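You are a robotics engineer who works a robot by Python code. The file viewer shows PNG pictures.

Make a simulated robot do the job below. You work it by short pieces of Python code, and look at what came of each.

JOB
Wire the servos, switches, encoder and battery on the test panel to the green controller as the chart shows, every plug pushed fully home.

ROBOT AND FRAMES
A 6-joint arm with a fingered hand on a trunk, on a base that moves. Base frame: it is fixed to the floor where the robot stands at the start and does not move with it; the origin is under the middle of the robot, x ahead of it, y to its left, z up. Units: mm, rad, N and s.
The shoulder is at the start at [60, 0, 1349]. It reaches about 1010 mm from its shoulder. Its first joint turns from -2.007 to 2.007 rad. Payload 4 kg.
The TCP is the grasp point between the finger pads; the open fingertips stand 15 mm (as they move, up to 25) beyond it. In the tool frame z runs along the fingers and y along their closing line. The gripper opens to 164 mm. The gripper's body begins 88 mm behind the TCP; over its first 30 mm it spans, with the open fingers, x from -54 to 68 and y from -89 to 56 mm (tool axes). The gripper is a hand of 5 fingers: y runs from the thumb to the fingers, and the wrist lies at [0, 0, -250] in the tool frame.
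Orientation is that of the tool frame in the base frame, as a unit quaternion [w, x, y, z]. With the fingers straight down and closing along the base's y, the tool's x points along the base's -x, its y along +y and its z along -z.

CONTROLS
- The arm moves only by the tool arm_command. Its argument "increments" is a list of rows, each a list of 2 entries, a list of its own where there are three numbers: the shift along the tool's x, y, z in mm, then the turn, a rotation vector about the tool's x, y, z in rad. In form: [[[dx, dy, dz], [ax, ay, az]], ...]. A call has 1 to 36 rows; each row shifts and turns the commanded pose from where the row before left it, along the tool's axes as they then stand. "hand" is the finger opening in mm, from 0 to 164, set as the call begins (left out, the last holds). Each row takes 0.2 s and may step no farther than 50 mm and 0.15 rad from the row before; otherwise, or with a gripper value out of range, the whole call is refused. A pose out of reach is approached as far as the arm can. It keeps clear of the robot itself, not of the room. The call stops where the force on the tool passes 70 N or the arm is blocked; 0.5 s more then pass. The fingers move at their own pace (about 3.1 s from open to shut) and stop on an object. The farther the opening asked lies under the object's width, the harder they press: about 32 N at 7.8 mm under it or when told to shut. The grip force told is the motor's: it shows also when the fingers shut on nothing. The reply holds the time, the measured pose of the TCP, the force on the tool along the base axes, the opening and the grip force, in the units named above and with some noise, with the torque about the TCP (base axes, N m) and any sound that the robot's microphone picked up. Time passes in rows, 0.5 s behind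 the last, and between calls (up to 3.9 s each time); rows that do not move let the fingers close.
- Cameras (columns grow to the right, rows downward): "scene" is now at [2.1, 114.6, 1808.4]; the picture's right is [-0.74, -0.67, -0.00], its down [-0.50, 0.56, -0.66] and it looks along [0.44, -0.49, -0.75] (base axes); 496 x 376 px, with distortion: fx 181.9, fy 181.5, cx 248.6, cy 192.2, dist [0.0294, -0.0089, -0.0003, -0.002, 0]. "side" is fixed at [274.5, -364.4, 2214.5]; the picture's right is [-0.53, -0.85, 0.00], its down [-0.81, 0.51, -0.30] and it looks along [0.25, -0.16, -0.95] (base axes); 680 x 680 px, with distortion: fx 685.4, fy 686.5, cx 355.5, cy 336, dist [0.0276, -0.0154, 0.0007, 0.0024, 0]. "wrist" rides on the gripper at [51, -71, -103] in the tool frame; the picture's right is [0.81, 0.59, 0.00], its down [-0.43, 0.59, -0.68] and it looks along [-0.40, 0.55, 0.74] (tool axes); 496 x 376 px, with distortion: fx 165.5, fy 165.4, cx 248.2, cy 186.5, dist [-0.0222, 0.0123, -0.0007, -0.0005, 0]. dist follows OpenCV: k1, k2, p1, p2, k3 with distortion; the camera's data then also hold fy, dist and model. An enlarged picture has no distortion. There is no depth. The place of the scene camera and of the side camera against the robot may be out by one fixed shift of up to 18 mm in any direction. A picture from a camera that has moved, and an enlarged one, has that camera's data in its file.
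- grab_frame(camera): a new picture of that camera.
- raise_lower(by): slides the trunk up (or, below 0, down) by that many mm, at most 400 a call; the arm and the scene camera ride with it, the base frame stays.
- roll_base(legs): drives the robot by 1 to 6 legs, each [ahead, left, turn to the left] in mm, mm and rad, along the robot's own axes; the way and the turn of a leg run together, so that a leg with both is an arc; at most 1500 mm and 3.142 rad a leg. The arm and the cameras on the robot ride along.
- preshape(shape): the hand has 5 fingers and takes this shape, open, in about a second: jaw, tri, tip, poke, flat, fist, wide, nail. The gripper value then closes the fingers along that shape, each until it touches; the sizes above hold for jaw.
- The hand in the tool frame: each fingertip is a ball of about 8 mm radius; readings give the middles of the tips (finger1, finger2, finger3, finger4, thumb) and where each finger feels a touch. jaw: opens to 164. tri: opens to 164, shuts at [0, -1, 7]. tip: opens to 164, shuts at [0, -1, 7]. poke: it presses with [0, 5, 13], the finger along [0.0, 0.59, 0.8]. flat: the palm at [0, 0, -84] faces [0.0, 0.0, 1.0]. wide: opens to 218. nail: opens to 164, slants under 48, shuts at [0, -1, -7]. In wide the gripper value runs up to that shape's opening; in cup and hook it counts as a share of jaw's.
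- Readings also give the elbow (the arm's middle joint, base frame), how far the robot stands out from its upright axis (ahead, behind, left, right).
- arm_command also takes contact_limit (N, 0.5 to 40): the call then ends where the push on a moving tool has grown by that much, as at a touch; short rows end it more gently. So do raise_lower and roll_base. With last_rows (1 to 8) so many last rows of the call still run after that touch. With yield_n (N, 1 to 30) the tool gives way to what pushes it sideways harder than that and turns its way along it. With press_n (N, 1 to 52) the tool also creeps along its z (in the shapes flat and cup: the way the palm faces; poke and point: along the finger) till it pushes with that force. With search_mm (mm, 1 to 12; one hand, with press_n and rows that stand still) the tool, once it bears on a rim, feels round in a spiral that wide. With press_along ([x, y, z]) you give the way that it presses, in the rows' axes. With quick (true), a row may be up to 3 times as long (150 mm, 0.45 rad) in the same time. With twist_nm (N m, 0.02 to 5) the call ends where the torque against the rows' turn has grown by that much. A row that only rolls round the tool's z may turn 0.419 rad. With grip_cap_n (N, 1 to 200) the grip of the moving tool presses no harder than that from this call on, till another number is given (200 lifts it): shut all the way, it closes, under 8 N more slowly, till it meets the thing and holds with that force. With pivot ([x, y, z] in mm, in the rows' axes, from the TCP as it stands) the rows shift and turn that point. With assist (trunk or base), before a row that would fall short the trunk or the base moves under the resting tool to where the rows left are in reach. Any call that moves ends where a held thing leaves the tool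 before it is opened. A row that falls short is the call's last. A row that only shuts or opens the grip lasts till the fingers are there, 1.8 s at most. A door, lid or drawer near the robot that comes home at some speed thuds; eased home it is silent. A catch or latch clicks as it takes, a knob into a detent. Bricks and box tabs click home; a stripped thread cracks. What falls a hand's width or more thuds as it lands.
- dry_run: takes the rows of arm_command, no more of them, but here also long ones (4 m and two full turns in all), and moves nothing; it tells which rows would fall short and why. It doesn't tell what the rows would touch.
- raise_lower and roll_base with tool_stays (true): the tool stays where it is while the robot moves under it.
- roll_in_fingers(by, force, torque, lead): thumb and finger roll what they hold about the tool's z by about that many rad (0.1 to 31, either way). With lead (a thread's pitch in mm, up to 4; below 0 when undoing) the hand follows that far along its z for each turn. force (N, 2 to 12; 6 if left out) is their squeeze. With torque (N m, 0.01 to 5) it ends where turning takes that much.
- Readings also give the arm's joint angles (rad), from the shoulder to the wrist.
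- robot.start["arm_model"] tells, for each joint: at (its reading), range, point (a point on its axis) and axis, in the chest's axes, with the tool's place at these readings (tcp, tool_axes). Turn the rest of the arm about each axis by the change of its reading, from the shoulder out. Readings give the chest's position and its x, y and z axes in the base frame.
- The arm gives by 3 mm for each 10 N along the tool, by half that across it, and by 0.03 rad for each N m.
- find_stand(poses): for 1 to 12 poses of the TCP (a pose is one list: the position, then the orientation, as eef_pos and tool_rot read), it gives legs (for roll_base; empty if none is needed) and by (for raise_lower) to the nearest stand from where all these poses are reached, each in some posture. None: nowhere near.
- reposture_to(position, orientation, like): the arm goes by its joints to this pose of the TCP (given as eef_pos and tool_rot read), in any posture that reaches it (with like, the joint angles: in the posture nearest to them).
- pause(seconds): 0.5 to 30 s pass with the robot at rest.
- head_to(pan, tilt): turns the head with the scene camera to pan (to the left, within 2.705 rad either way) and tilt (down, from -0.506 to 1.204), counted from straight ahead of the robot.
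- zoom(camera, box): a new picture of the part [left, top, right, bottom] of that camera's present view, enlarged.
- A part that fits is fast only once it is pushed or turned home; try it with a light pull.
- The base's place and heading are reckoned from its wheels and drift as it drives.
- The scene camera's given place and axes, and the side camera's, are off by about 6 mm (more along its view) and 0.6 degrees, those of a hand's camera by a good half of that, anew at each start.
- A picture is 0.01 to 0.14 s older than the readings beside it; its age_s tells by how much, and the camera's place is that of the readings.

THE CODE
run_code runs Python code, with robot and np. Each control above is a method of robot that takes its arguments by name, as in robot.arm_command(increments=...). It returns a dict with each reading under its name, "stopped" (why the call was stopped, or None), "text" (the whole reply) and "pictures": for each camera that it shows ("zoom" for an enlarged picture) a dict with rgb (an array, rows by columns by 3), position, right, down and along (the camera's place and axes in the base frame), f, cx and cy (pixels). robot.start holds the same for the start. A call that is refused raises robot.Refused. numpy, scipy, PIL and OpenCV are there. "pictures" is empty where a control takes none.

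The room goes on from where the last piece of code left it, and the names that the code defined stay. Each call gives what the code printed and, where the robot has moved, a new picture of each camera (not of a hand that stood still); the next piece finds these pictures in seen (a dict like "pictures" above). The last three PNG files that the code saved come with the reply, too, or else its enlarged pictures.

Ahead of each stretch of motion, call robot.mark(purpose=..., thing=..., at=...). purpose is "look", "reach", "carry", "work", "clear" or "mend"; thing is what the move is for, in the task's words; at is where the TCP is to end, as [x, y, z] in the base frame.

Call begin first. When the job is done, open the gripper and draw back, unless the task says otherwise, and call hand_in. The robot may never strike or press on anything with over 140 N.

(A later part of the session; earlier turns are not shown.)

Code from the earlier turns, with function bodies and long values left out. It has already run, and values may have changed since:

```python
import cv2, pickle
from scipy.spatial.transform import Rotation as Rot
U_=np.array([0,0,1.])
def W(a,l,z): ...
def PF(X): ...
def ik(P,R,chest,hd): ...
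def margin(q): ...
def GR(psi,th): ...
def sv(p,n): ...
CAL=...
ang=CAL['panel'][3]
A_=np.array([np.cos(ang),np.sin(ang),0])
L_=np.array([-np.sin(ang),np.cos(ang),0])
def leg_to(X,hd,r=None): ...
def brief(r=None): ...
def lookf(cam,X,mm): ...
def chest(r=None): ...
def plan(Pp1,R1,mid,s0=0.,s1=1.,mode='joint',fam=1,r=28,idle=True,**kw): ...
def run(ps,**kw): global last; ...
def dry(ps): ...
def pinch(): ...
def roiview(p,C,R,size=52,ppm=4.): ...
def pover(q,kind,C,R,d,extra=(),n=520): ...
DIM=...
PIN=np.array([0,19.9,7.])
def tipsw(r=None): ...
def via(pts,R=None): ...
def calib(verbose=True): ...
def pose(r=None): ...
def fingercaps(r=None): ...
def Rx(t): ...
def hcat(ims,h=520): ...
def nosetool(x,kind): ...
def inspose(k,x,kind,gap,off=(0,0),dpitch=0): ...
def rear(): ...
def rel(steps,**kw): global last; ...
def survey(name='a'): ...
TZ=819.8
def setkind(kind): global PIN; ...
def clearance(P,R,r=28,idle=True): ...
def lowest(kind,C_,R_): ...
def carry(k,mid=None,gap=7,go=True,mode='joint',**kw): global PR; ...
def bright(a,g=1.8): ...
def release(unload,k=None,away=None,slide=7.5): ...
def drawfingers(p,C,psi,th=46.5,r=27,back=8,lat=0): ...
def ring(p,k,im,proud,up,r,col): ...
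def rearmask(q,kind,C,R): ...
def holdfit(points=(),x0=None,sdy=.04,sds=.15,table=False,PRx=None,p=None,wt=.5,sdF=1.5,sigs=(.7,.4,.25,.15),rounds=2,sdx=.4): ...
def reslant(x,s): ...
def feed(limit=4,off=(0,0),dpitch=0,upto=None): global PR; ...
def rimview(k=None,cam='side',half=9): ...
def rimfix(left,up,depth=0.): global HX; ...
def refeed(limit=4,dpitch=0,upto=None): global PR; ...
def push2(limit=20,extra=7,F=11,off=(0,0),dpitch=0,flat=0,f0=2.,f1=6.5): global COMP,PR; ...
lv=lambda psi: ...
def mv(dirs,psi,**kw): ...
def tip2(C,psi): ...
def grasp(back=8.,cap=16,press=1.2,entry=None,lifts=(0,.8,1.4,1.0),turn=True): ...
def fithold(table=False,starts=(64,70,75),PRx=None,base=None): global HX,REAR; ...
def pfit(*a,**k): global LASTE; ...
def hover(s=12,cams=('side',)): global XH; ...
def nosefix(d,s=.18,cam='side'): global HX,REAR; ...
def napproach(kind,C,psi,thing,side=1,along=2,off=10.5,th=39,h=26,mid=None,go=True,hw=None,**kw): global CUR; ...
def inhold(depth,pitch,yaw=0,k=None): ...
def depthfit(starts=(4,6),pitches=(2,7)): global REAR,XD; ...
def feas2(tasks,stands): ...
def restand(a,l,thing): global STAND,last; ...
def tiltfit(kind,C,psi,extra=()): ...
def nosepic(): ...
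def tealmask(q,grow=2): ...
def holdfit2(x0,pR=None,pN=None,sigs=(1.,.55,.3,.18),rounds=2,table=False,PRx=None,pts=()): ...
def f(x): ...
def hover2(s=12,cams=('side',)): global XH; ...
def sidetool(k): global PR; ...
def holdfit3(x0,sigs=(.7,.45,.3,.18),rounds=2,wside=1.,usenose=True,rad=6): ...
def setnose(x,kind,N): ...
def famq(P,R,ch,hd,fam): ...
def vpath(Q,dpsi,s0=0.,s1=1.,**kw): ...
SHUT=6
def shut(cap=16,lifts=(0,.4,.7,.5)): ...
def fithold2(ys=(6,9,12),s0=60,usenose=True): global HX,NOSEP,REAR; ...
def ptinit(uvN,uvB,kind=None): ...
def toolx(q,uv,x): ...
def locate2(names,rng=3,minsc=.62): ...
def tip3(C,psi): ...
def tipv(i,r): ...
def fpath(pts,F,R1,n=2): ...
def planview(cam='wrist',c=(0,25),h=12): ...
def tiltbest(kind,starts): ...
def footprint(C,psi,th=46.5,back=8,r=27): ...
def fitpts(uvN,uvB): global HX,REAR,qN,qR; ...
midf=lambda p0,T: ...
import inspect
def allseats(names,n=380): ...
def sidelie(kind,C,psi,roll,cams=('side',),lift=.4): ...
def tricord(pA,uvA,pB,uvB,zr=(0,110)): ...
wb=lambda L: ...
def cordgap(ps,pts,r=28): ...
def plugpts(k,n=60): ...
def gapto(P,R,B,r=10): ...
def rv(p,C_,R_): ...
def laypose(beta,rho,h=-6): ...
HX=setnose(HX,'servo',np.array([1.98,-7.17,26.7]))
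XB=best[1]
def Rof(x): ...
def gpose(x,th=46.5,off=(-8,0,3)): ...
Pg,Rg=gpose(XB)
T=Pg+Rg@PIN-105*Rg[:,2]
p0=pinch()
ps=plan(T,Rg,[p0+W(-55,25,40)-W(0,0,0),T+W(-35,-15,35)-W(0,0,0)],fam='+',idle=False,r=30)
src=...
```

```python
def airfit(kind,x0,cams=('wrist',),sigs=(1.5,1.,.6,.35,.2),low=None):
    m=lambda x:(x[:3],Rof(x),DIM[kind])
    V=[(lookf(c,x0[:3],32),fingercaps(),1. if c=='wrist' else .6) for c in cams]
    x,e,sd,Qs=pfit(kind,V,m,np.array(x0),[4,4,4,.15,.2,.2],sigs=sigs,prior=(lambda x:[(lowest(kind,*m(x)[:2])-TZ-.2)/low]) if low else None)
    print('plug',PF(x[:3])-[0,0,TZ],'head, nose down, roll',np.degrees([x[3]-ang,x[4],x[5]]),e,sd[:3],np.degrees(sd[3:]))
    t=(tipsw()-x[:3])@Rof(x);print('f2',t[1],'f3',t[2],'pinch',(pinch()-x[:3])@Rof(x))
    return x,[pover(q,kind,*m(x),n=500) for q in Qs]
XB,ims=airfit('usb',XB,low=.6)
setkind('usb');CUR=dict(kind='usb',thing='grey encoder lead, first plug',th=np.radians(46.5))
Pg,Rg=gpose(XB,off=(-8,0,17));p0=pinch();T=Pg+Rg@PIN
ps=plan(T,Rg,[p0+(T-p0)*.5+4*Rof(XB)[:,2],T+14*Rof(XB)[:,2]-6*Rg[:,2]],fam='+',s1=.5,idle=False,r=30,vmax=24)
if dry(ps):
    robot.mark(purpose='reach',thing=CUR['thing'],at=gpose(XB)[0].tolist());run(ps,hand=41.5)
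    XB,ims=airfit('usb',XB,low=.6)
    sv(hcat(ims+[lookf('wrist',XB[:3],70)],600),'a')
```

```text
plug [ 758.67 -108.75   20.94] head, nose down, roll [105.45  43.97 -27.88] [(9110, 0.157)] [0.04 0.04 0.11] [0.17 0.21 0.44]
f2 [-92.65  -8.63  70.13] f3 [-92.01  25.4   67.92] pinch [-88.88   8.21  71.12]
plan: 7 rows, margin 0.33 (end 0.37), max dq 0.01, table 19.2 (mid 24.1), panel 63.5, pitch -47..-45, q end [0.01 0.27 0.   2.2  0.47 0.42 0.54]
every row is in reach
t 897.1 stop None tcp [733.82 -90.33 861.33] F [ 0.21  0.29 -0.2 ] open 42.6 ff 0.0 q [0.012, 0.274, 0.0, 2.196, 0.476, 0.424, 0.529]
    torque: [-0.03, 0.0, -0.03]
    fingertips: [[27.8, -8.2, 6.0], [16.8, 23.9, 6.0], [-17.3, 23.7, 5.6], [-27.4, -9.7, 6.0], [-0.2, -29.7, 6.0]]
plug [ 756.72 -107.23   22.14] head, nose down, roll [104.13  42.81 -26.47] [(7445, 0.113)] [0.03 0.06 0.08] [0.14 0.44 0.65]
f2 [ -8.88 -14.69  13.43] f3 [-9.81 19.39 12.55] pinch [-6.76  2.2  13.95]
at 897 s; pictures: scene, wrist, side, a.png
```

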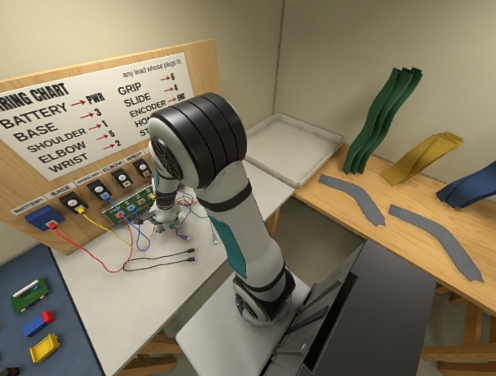

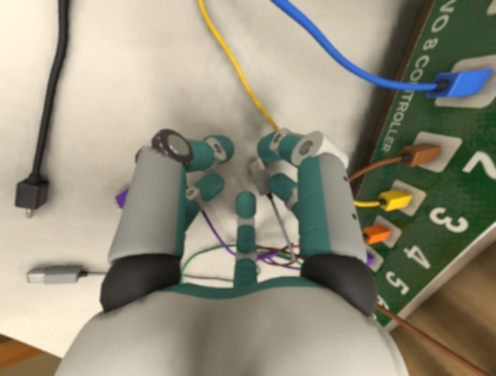

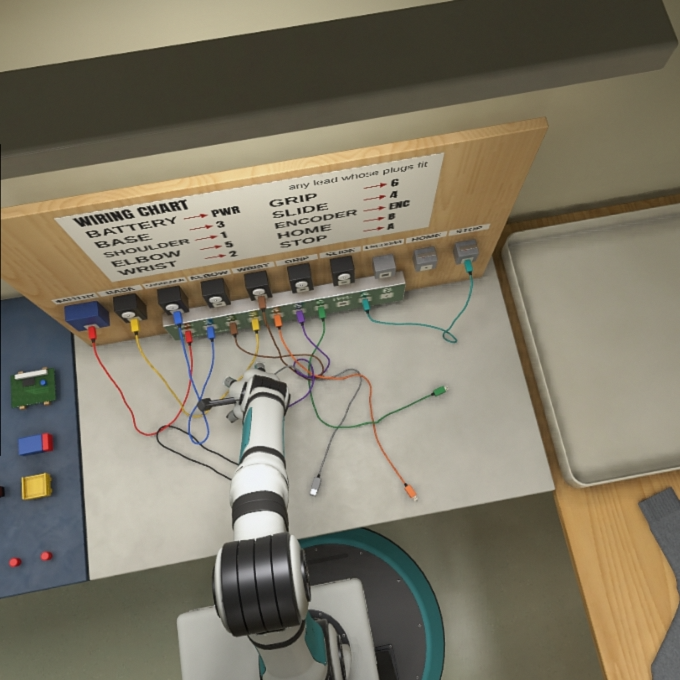

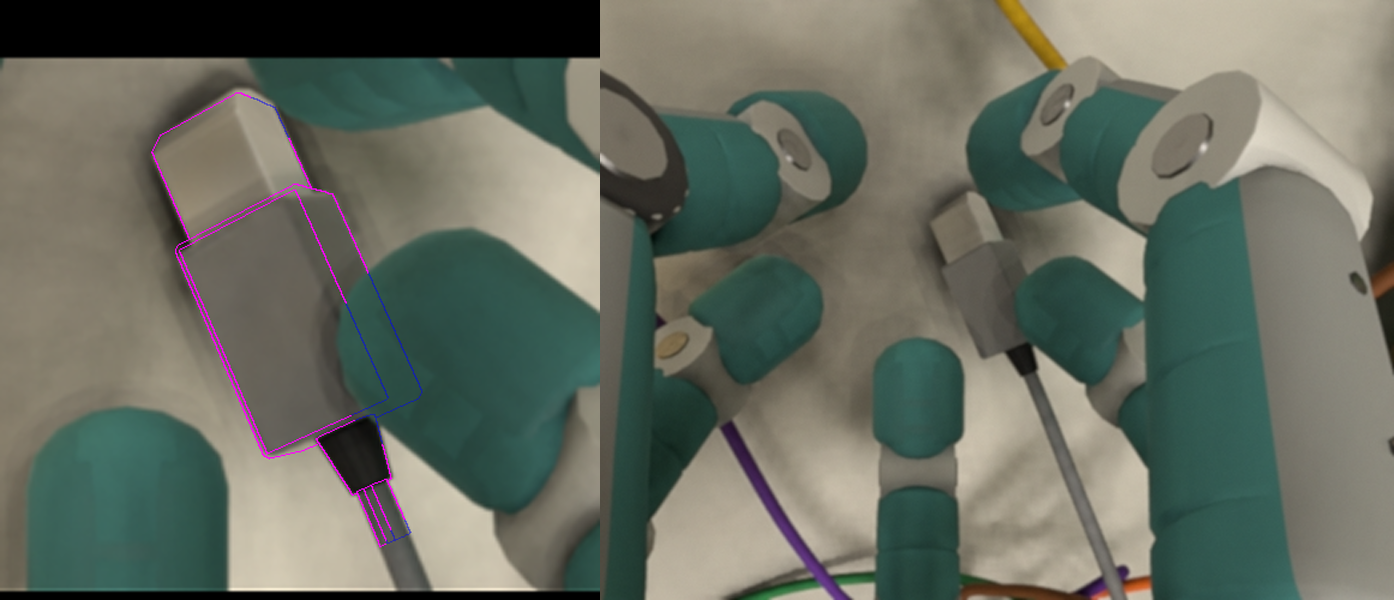

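```python
def airgrasp(x,off=(-7.8,.2,2.8),cap=16):
    R=pose()[1];Rp=Rof(x);G=x[:3]+Rp@np.array(off,float);h=(pinch()-G)@Rp[:,2]
    Rg=Rp@GR(0,CUR['th'])
    if np.linalg.norm(Rot.from_matrix(Rg@R.T).as_rotvec())<.05: Rg=R
    run(via([(G+h*.62*Rp[:,2],6),(G+h*.22*Rp[:,2],6),(G,4)],Rg))
    rel([tuple(PF(z*Rp[:,2])) for z in (0,.3,.4,.3)],hand=SHUT,grip_cap_n=cap)
airgrasp(XB)
sv(hcat([rear(),nosepic()],600),'a')
```

```text
t 898.0 stop None tcp [742.87 -95.91 856.13] F [-0.27 -0.42 -0.2 ] open 42.6 ff 0.0 q [0.026, 0.304, 0.0, 2.169, 0.489, 0.424, 0.506]
    torque: [0.07, -0.01, 0.0]
    fingertips: [[27.8, -8.2, 6.0], [16.8, 23.9, 6.0], [-17.3, 23.7, 5.6], [-27.4, -9.7, 6.0], [-0.2, -29.7, 6.0]]
t 901.1 stop None tcp [743.71 -95.01 858.64] F [-0.51 -0.62 -0.2 ] open 5.9 ff 0.0 q [0.024, 0.302, 0.0, 2.169, 0.483, 0.426, 0.511]
    torque: [0.0, -0.04, 0.02]
    fingertips: [[9.8, -2.4, 7.8], [10.9, 9.8, 9.1], [-11.5, 9.5, 8.7], [-11.0, -4.0, 7.3], [-0.4, -12.6, 7.1]]
    touch: [-, [7.7, 11.6, 14.5], [-9.4, 12.2, 17.5], -, -]
at 901 s; pictures: scene, wrist, side, a.png
```

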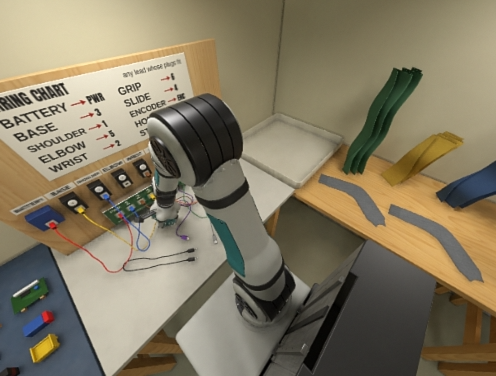

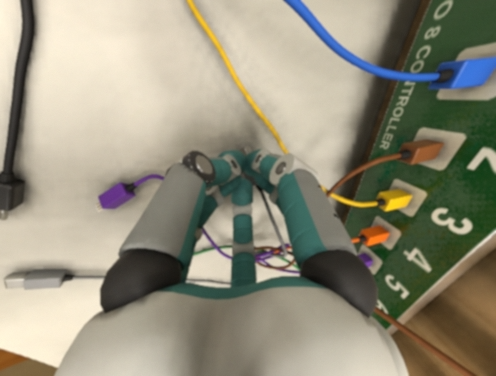

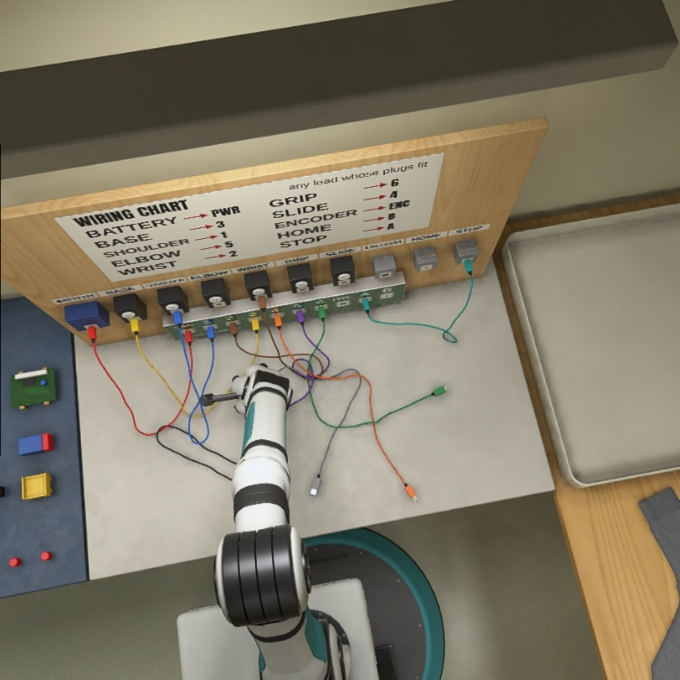

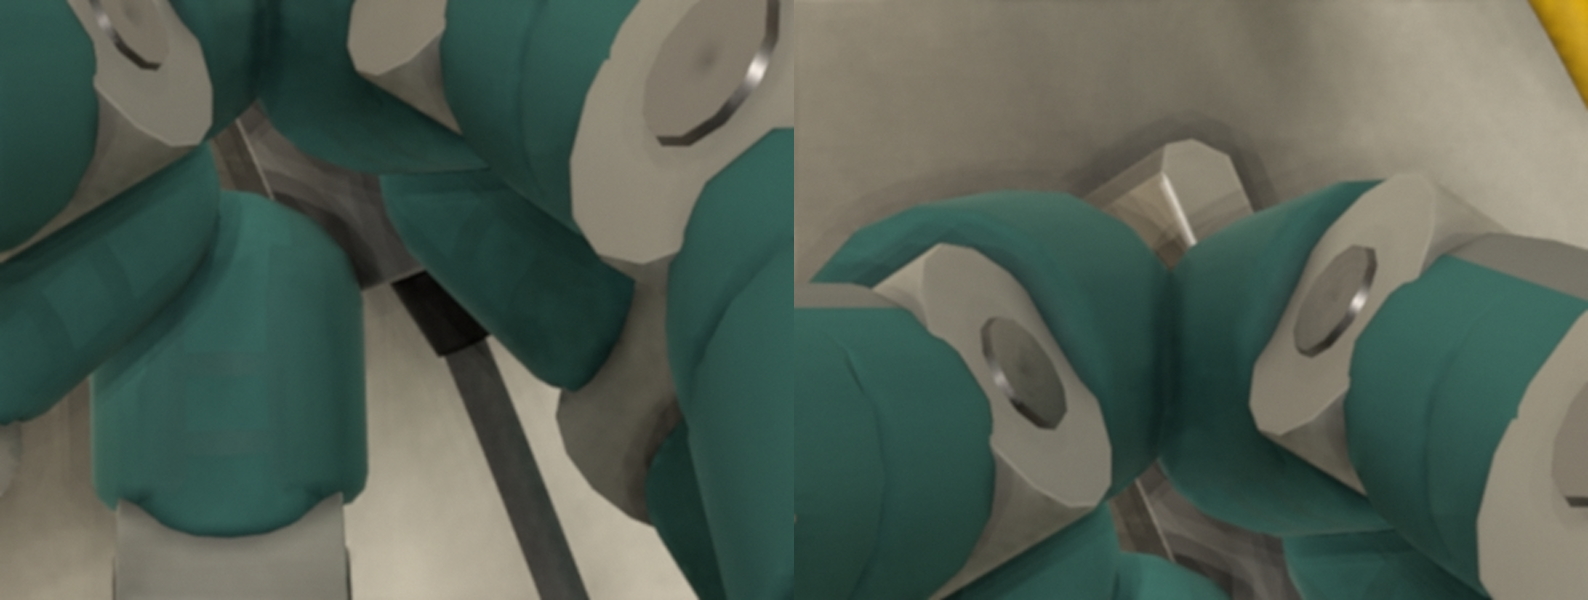

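```python
robot.mark(purpose='mend',thing=CUR['thing'],at=(pose()[0]-5*Rof(XB)[:,2]).tolist())
rel([(0,0,0)]*2,hand=42)
XB,ims=airfit('usb',XB,low=.25)
print(clearance(*gpose(XB,off=(-7,0,-1.5)),29,False))
sv(hcat(ims,600),'a')
```

```text
t 902.7 stop None tcp [743.91 -94.98 858.54] F [ 0.67 -0.06  0.2 ] open 44.4 ff 0.0 q [0.024, 0.302, 0.0, 2.169, 0.483, 0.426, 0.511]
    mean force: [-0.05, -0.16, -0.06]
    torque: [-0.01, 0.0, -0.03]
    fingertips: [[27.7, -9.5, 6.3], [14.5, 34.1, 6.1], [-10.3, 22.8, 3.5], [-28.0, -9.5, 7.5], [-0.1, -29.1, 6.0]]
plug [ 754.49 -106.18   23.86] head, nose down, roll [113.86  60.33 -32.09] [(7438, 0.163)] [0.09 0.16 0.2 ] [0.49 0.85 0.88]
f2 [-20.36 -10.91 -14.61] f3 [-12.02   9.81   1.22] pinch [-10.39  -0.68  -1.58]
(5.1606115002767865, 64.76545262008659)
at 903 s; pictures: scene, wrist, side, a.png
```

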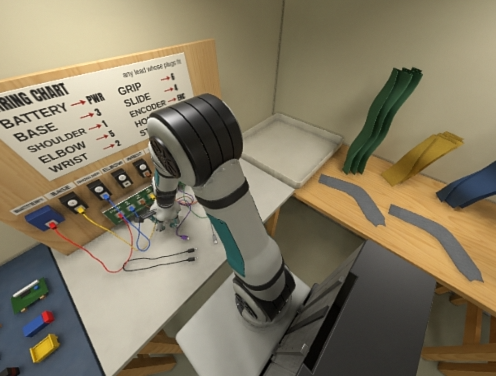

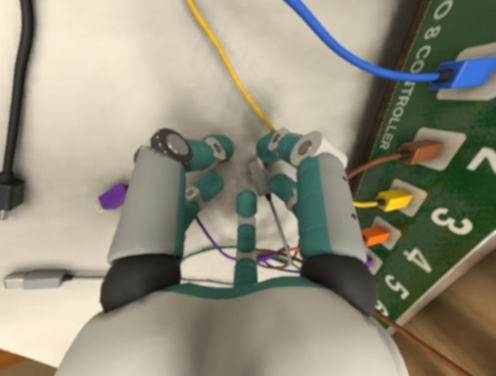

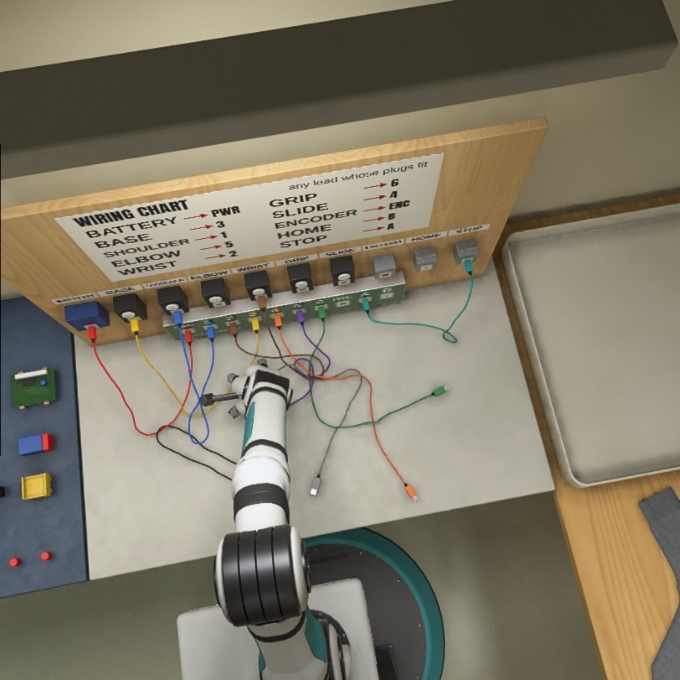

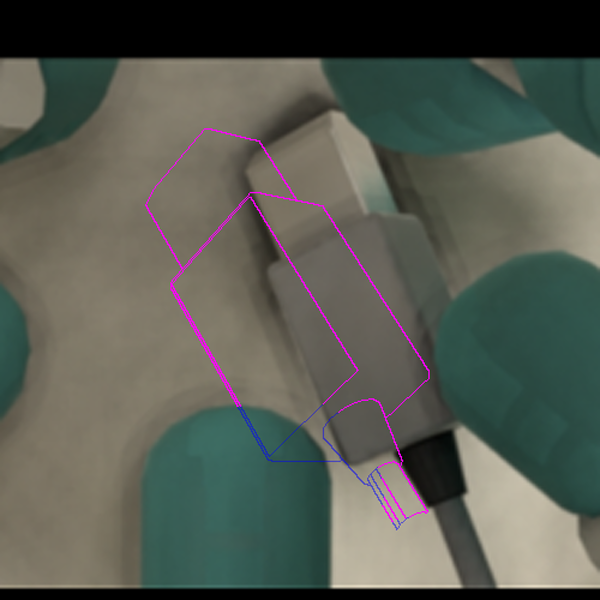

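```python
last=robot.pause(seconds=.5);brief()
pW=lookf('wrist',XB[:3],32);q_=roiview(pW,XB[:3],Rof(XB));sv(hcat([pW['rgb']],750),'b')
import io,contextlib
def multifit(kind,starts,**kw):
    out=[]
    for s in starts:
        with contextlib.redirect_stdout(io.StringIO()) as f:
            x,ims=airfit(kind,s,**kw)
        out.append((LASTE,x,ims,f.getvalue()))
    out.sort(key=lambda o:o[0]);print([round(o[0],3) for o in out]);print(out[0][3]);return out[0][1],out[0][2]
X0=np.r_[W(756.7,-107.2,TZ+21),ang+np.radians(104),np.radians(40),np.radians(-27)]
starts=[]
for da,dz,p_ in ((4,0,40),(7,0,40),(5,-3,33),(8,-3,33)):
    s=X0.copy();s[:3]+=da*A_+dz*U_;s[4]=np.radians(p_);starts.append(s)
XB,ims=multifit('usb',starts,low=.3,sigs=(2.,1.5,1.,.6,.35,.2))
sv(hcat(ims,600),'a')
```

```text
t 903.6 stop None tcp [743.91 -94.98 858.54] F [ 0.31 -0.52  0.5 ] open 42.8 ff 0.1 q [0.024, 0.302, 0.0, 2.169, 0.483, 0.426, 0.511]
    mean force: [-0.03, -0.49, -0.07]
    torque: [0.01, -0.01, 0.0]
    fingertips: [[27.7, -9.5, 6.3], [17.0, 24.2, 6.1], [-16.9, 23.0, 7.0], [-28.0, -9.5, 7.5], [-0.1, -29.1, 6.0]]
[0.11, 0.11, 0.122, 0.128]
plug [ 764.73 -110.05   22.12] head, nose down, roll [101.81  40.96 -40.83] [(7305, 0.11)] [0.02 0.05 0.06] [0.15 0.38 0.6 ]
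f2 [ -8.05 -16.8    5.81] f3 [-8.76 16.51 12.26] pinch [-6.49 -0.22 10.35]
at 904 s; pictures: scene, wrist, side, b.png, a.png
```

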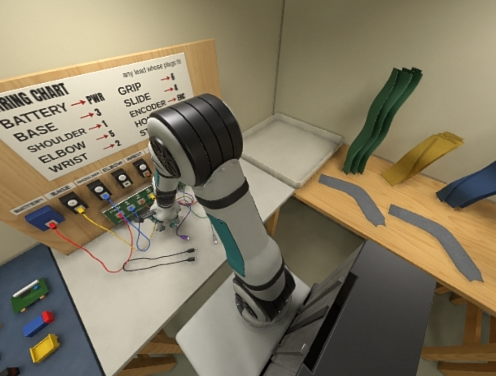

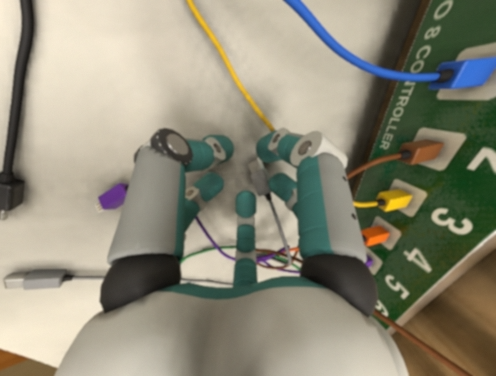

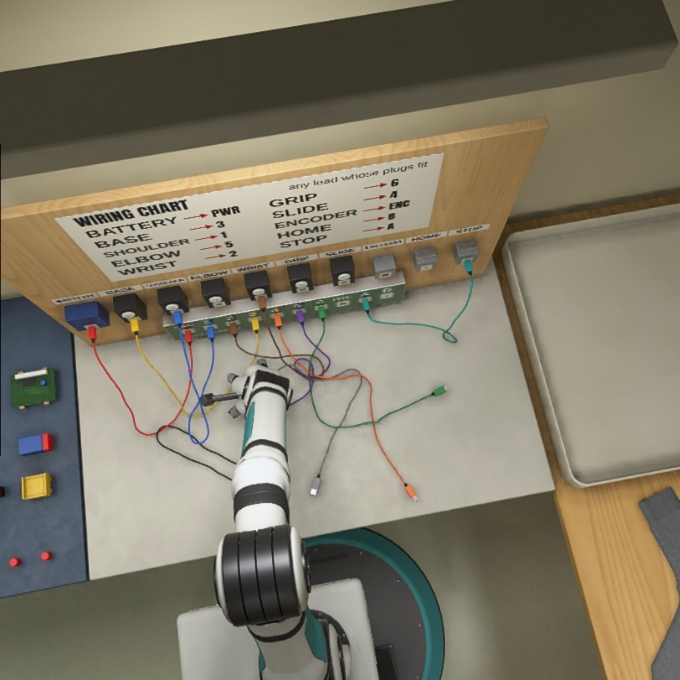

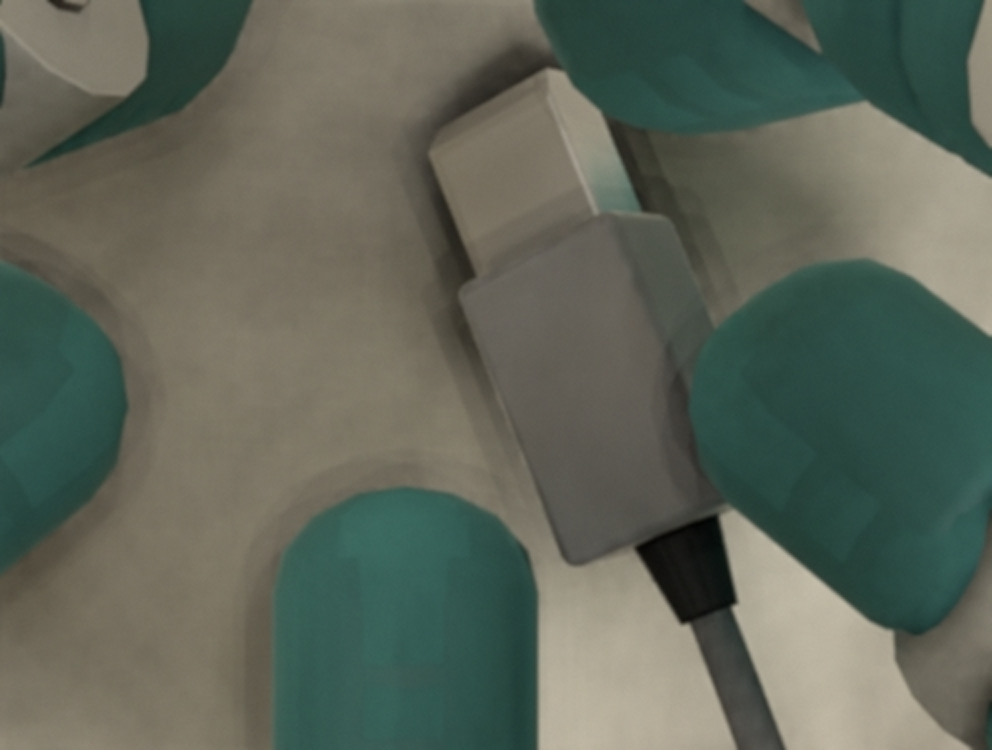

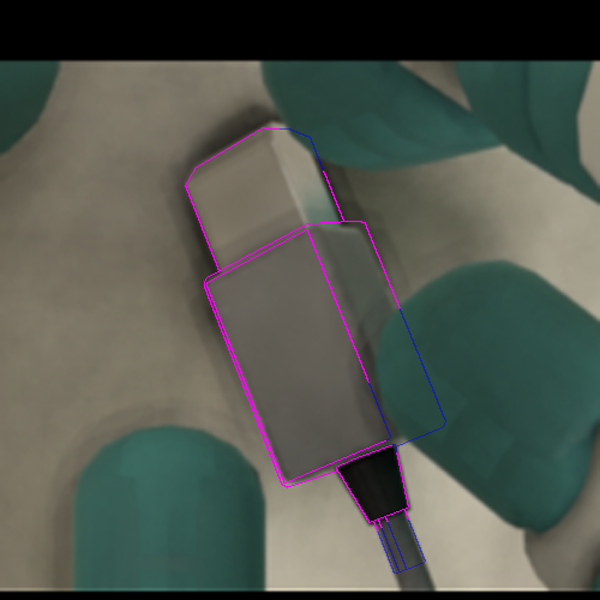

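```python
print(clearance(*gpose(XB,off=(-7.5,0,-1.3)),29,False))
def airgrasp(x,off=(-7.5,0,-1.3),cap=16,droll=0):
    R0=pose()[1];Rp=Rof(x);G=x[:3]+Rp@np.array(off,float);h=(pinch()-G)@Rp[:,2]
    Rg=Rp@Rx(droll)@GR(0,CUR['th']);w=Rot.from_matrix(Rg@R0.T).as_rotvec();n=max(1,int(np.ceil(np.linalg.norm(w)/.09)));ps=[]
    for i,u in enumerate((.7,.4,.15,0)):
        R=Rot.from_rotvec(w*min(1,(i+1)/n)).as_matrix()@R0;ps.append((G+h*u*Rp[:,2]-R@PIN,R))
    run(ps);print('pinch',(pinch()-x[:3])@Rp)
    rel([(0,0,0)]*3,hand=SHUT,grip_cap_n=cap)
airgrasp(XB,droll=np.radians(4))
sv(hcat([rear(),nosepic()],600),'a')
```

```text
(3.566234376360171, 53.3372797899054)
t 904.6 stop None tcp [ 748.98 -101.07  851.34] F [ 0.62  0.34 -0.3 ] open 42.9 ff 0.0 q [0.089, 0.319, 0.0, 2.215, 0.918, 0.382, 0.0]
    torque: [0.0, 0.03, 0.02]
    fingertips: [[27.7, -9.5, 6.3], [17.0, 24.2, 6.1], [-16.9, 23.0, 7.0], [-28.0, -9.5, 7.5], [-0.1, -29.1, 6.0]]
pinch [-6.76  1.91  0.  ]
t 910.1 stop None tcp [ 749.27 -101.12  851.24] F [-0.45  0.04 -0.2 ] open 25.3 ff 16.1 q [0.089, 0.319, 0.0, 2.215, 0.916, 0.382, 0.0]
    mean force: [-0.03, 0.01, 0.0]
    torque: [0.0, 0.02, 0.01]
    fingertips: [[10.2, -4.6, 2.3], [13.0, 10.2, 2.6], [-13.1, 9.1, 3.9], [-10.1, -4.4, 2.2], [1.0, -10.4, 1.2]]
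    touch: [[7.8, -1.9, 7.4], [7.3, 9.4, 2.5], [-7.7, 7.8, 3.2], [-6.9, -2.0, 5.0], -]
at 912 s; pictures: scene, wrist, side, a.png
```

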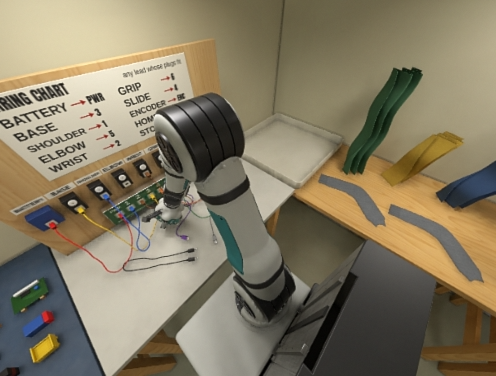

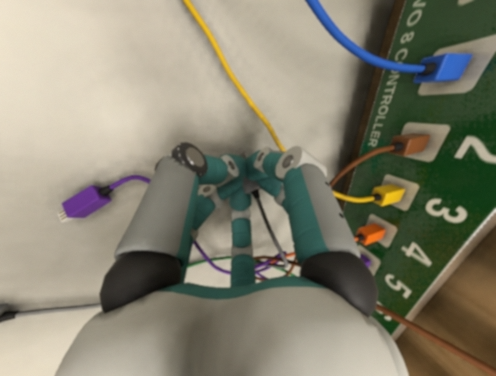

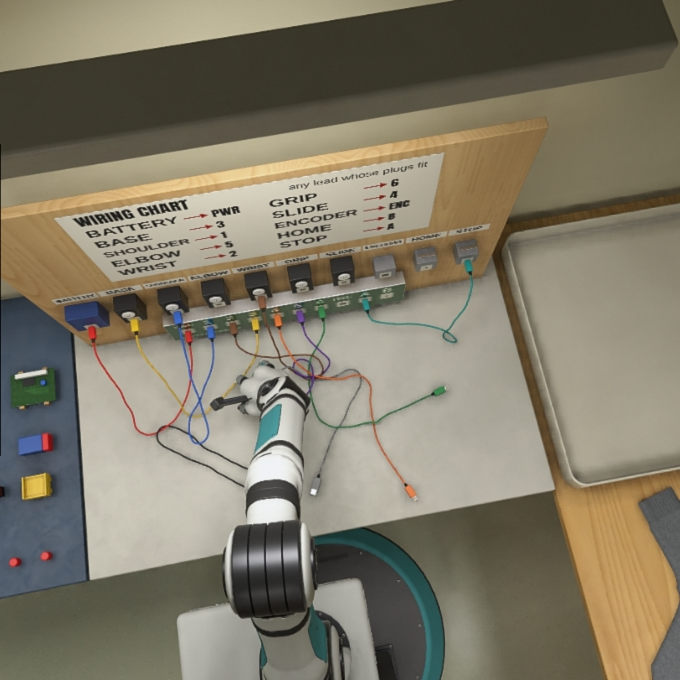

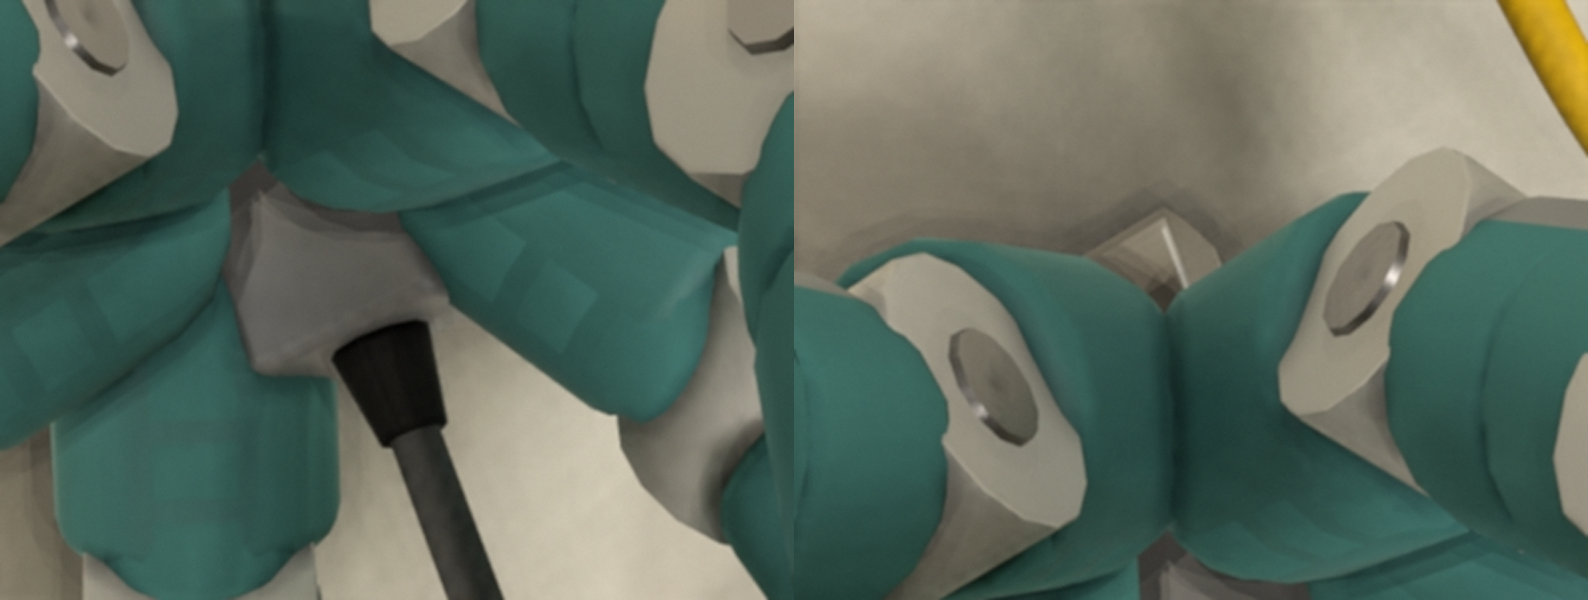

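```python
fitpts([370,223],[417,438])
print(HX,nosetool(HX,'usb'))
for g,dp in ((0,0),(-3,3),(-12,0),(-12,6),(-12,10)):
    P,R=inspose('ENC',HX,'usb',g,dpitch=np.radians(dp));print(g,dp,clearance(P,R,12,False),[round(margin(q),2) for q in ik(P,R,*chest())])
```

```text
init [0.26 5.43 7.12] [ 0.06 53.78 -0.63] [-0.05  0.13 -0.02 -0.09  0.13  0.03 -0.27]
hold [0.34 5.22 7.28] roll,slant,yaw [-1.69 57.79  0.46] nose [ 0.15 -7.57 27.58] priors [0.62 0.54 1.36] [(6312, 0.138), (1404, 0.147)] low 3.32 sd [0.08 0.09 0.12] [1.18 0.31 0.23]
[0.34 5.22 7.28 0.   1.01 0.01] [ 0.15 -7.57 27.58]
0 0 (55.63049122954965, 5.761937044882389) [0.41, 0.27]
-3 3 (53.22058117572908, 4.782436473191181) [0.37, 0.2]
-12 0 (55.63049122954965, -6.2380629551175915) [0.43, 0.28]
-12 6 (49.52324096278801, -3.489784995154344) [0.32, 0.16]
-12 10 (43.5041116400173, -2.6189103541834404) [0.27, 0.1]
at 914 s; pictures: a.png
```

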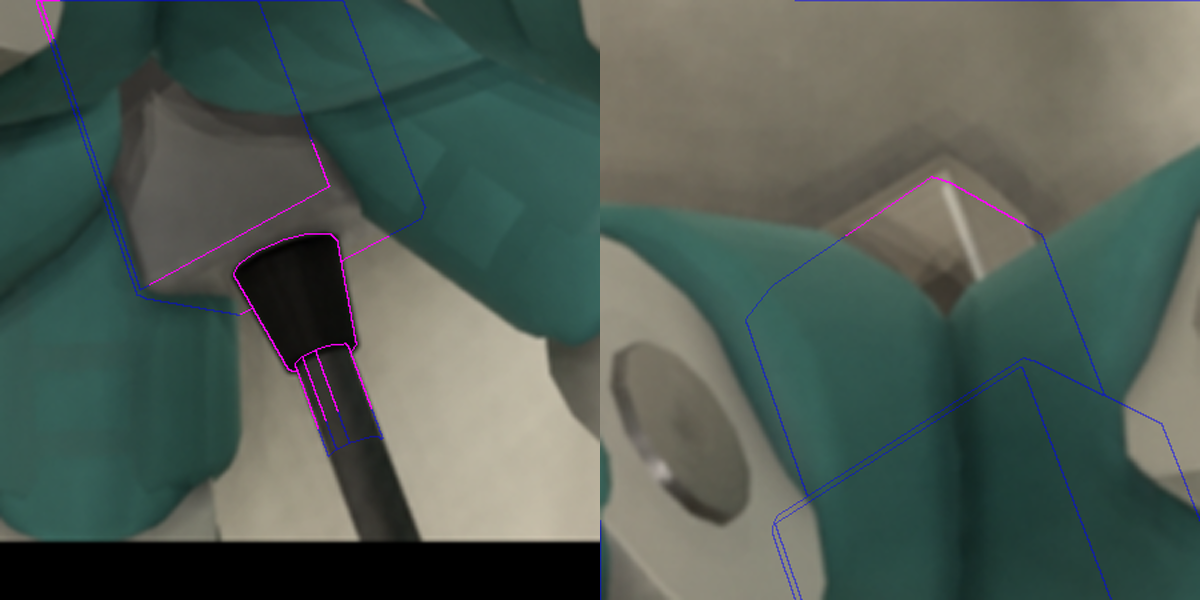

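```python
CUR['thing']='grey encoder lead, first plug'
ps=carry('ENC',mid=lambda p0,T:[p0+95*U_-25*A_-15*L_,W(715,-215,TZ+200),T-115*A_-5*L_+55*U_],gap=10,go=False,fam='+',s0=.1,s1=.75)
print(np.array([PF(P+R@PIN)-[0,0,TZ] for P,R in ps]).round(0).tolist())
```

```text
plan: 25 rows, margin 0.08 (end 0.38), max dq 0.04, table 11.1 (mid 47.6), panel 7.7, pitch -44..8, q end [0.42 0.43 0.   2.19 2.43 0.55 0.4 ]
every row is in reach
[[763.0, -117.0, 32.0], [758.0, -122.0, 49.0], [753.0, -130.0, 70.0], [749.0, -137.0, 84.0], [745.0, -144.0, 96.0], [743.0, -151.0, 105.0], [740.0, -159.0, 113.0], [738.0, -166.0, 119.0], [737.0, -174.0, 125.0], [736.0, -181.0, 130.0], [735.0, -189.0, 133.0], [734.0, -197.0, 136.0], [734.0, -205.0, 138.0], [734.0, -213.0, 140.0], [735.0, -222.0, 140.0], [736.0, -231.0, 139.0], [738.0, -240.0, 138.0], [741.0, -249.0, 135.0], [746.0, -260.0, 130.0], [752.0, -271.0, 123.0], [767.0, -285.0, 110.0], [792.0, -298.0, 90.0], [816.0, -303.0, 74.0], [832.0, -304.0, 65.0], [839.0, -304.0, 62.0]]
at 917 s; pictures: scene, wrist, side
```

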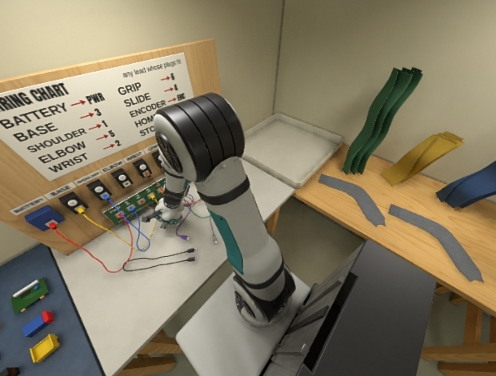

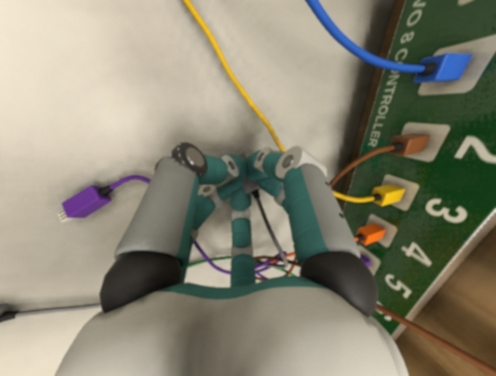

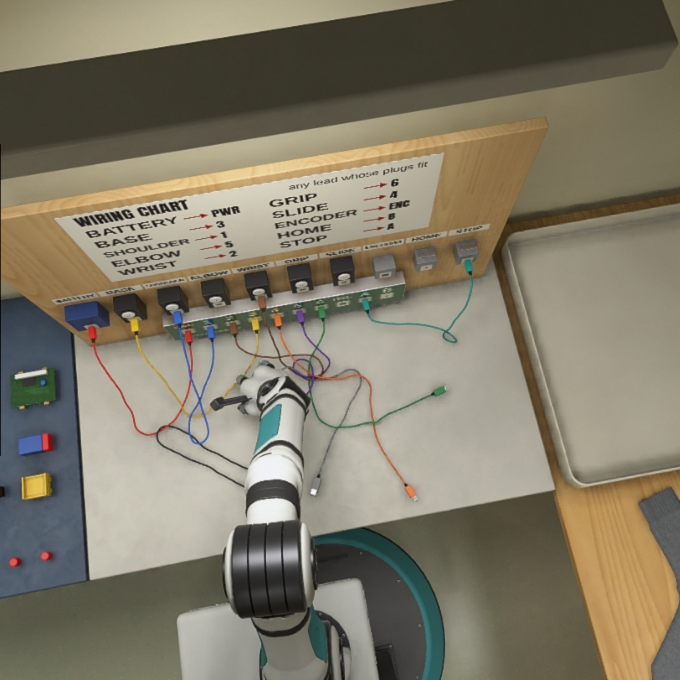

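```python
ps=carry('ENC',mid=lambda p0,T:[p0+95*U_-15*A_-15*L_,W(735,-220,TZ+195),T-100*A_-8*L_+55*U_],gap=10,go=True,fam='+',s0=.1,s1=.8)
sv(hcat([rear(),nosepic()],600),'a');FD=survey('b')
```

```text
plan: 24 rows, margin 0.13 (end 0.38), max dq 0.03, table 11.1 (mid 47.4), panel 7.7, pitch -44..8, q end [0.42 0.43 0.   2.19 2.43 0.55 0.4 ]
every row is in reach
t 924.3 stop None tcp [ 843.37 -304.48  903.23] F [0.67 0.47 0.  ] open 25.3 ff 16.0 q [0.421, 0.428, 0.0, 2.185, 2.44, 0.555, 0.393]
    torque: [0.02, 0.0, 0.02]
    fingertips: [[10.3, -3.2, 1.7], [13.0, 8.2, 3.4], [-13.1, 7.9, 3.1], [-10.1, -4.4, 2.2], [1.0, -10.4, 1.2]]
    touch: [[7.7, -0.2, 7.7], [7.9, 8.0, 3.1], [-8.4, 7.4, 3.5], [-6.3, -1.7, 6.0], -]
located by ['B'] shift [ 0.38 -0.3   0.37] turn mrad [-0.15 -0.01  0.09] sd [0.52 0.49 0.87] chi 0.04
nose in, left, up [-10.28  -1.    -0.07] yaw, pitch [-0.04  0.15]
0 red [894.  32.] 4
1 blk [ 876. -128.] 115
2 blk [ 876. -152.] -141
3 blk [ 744. -263.] 66
4 blk [571. -90.] -122
5 blk [542. -69.] -124
6 blk [ 468. -173.] 66
7 blk [ 454. -202.] 63
8 blk [ 438. -231.] -128
9 blk [ 438. -159.] 69
10 blk [ 425. -189.] 69
11 blk [ 416. -220.] -94
12 teal [ 895. -356.] 1
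13 blue [939.  50.] 5
14 blue [894. -16.] 2
15 brown [ 939. -134.] 6
16 grey [ 873. -308.] 2
17 grey [ 785. -339.] -65
18 grey [ 552. -287.] -51
19 grey [ 536. -170.] -24
20 grey [ 473. -141.] 66
21 grey [ 458. -133.] 70
22 grey [ 428. -223.] -115
23 green [ 895. -258.] -1
24 green [ 679. -470.] -76
25 purp [ 894. -211.] 5
26 purp [ 632. -113.] -176
27 org [ 490. -368.] -154
at 937 s; pictures: scene, wrist, side, a.png, b.png
```

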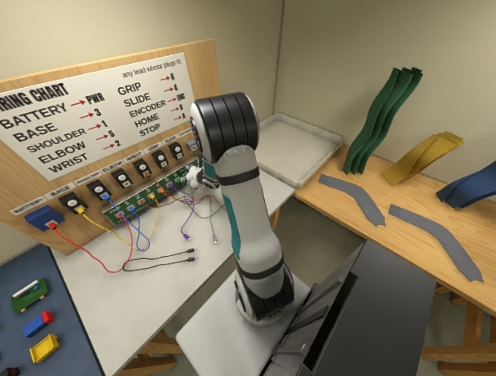

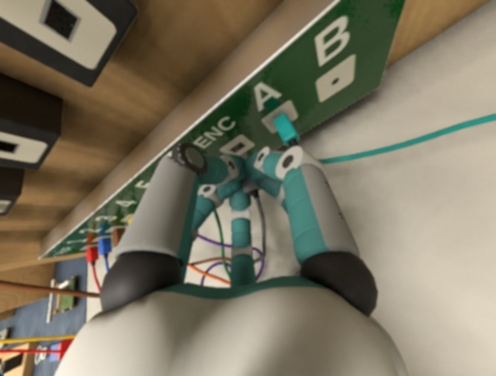

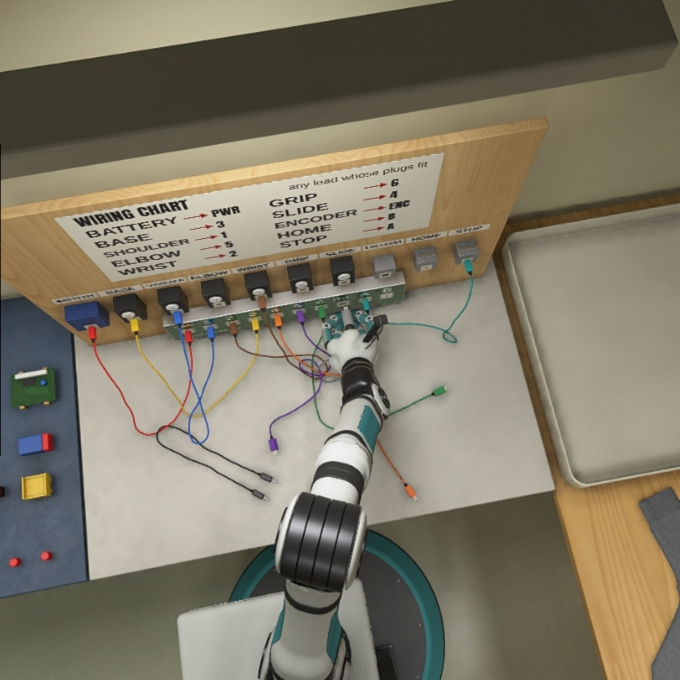

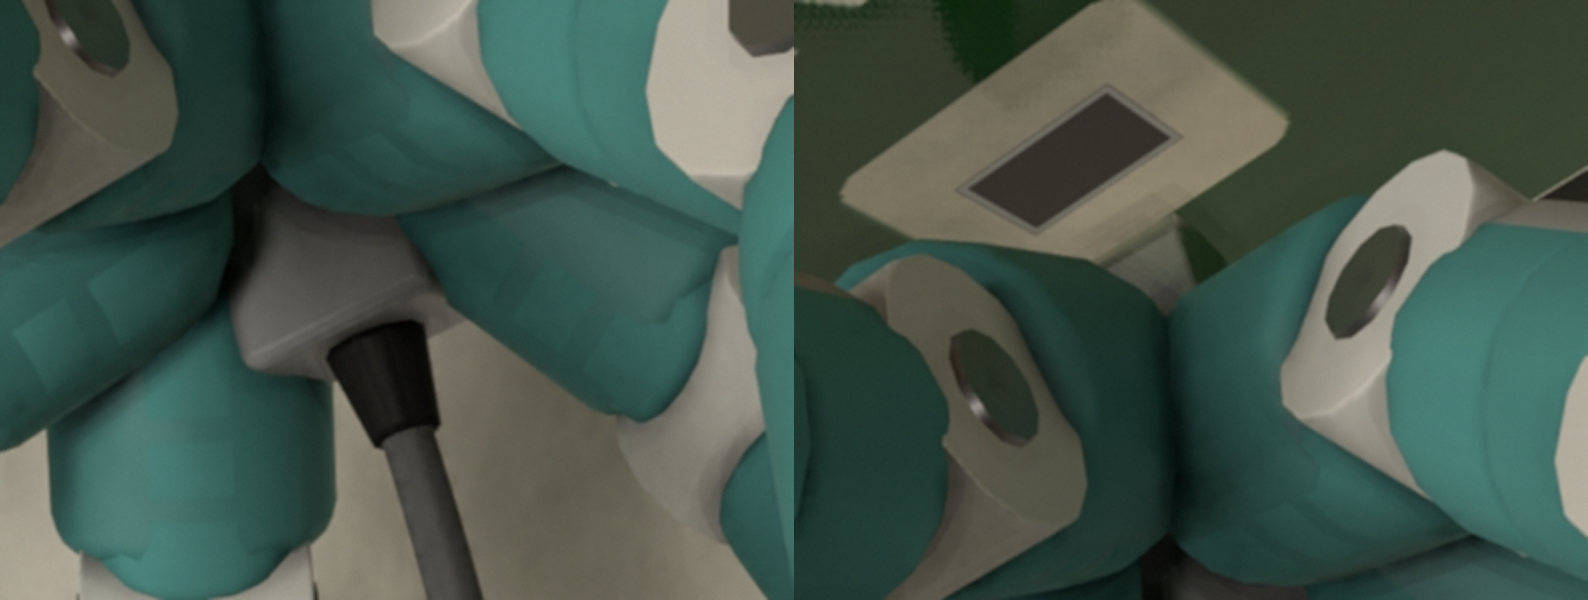

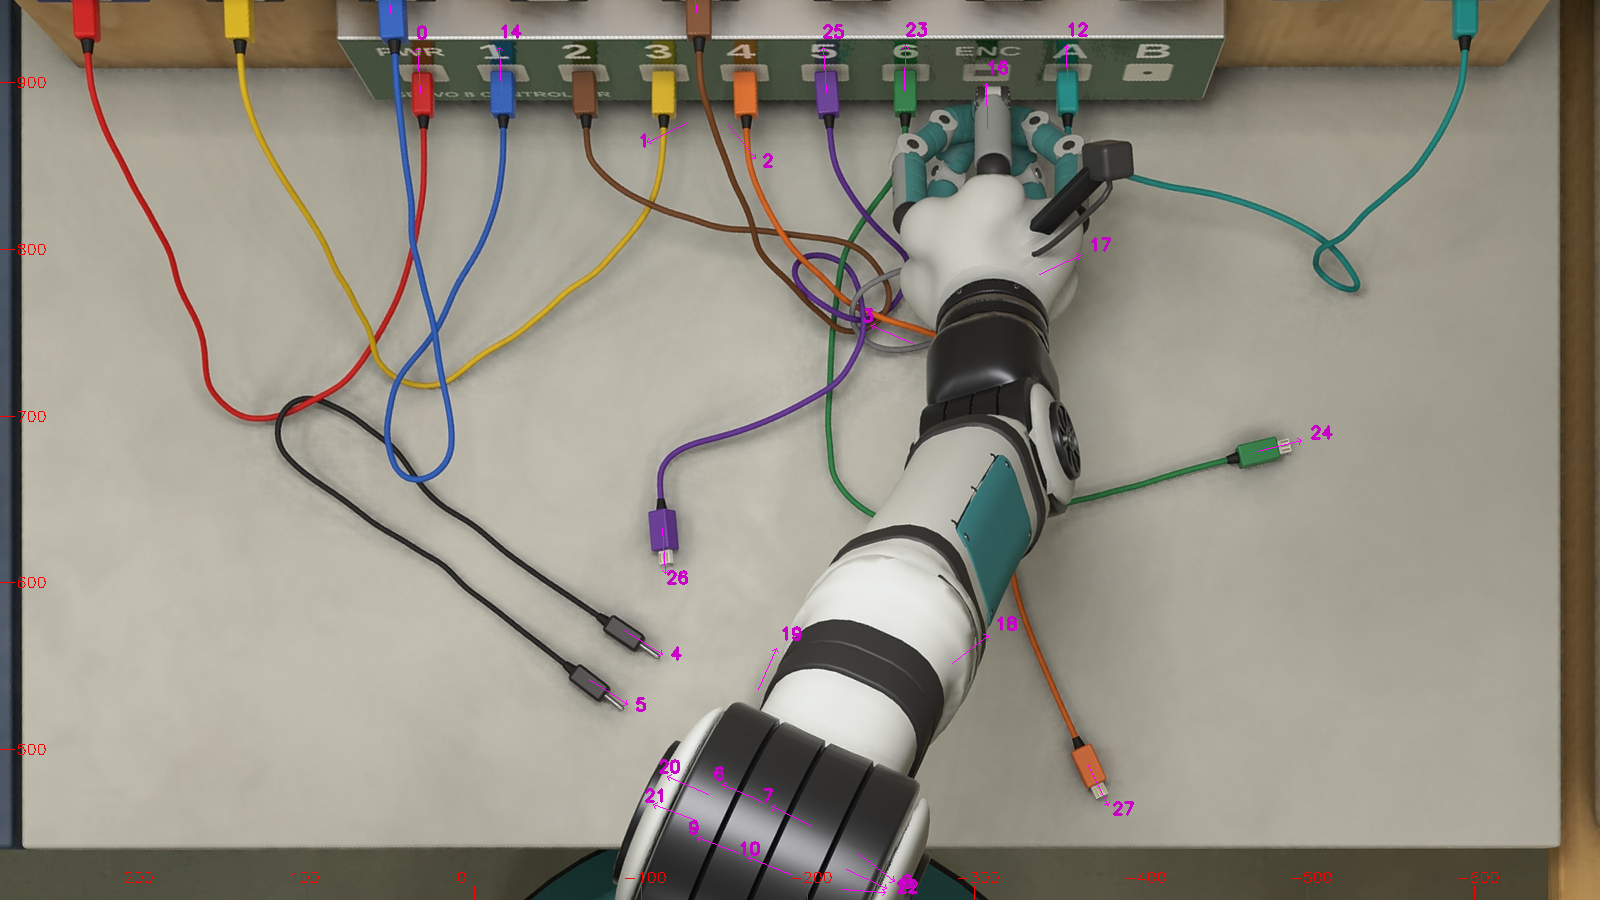

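```python
PR=locate2(['ENC','B','SLIDE','ENCODER'])
N=PR[0]+PR[1]@nosetool(HX,'usb')
pN=nosepic();im=pN['rgb'][100:200,190:290]
sv(hcat([cv2.resize(bright(im,1.6),(600,600),interpolation=cv2.INTER_CUBIC),bright(lookf('side',N,12)['rgb'],1.3),bright(lookf('scene',N,30)['rgb'],1.4)[:,60:436]],600),'a')
```

```text
located by [('ENC', 0.79), ('B', 0.94), ('SLIDE', 0.63)] shift [ 0.67 -0.1  -0.66] turn mrad [-8.89 -0.54 -1.72] sd [0.25 0.11 0.14] res [ 1.4 -0.1  1.1 -0.8 -0.7 -0.1 -0.1  0.6 -0.7]
at 942 s; pictures: c.png, a.png
```

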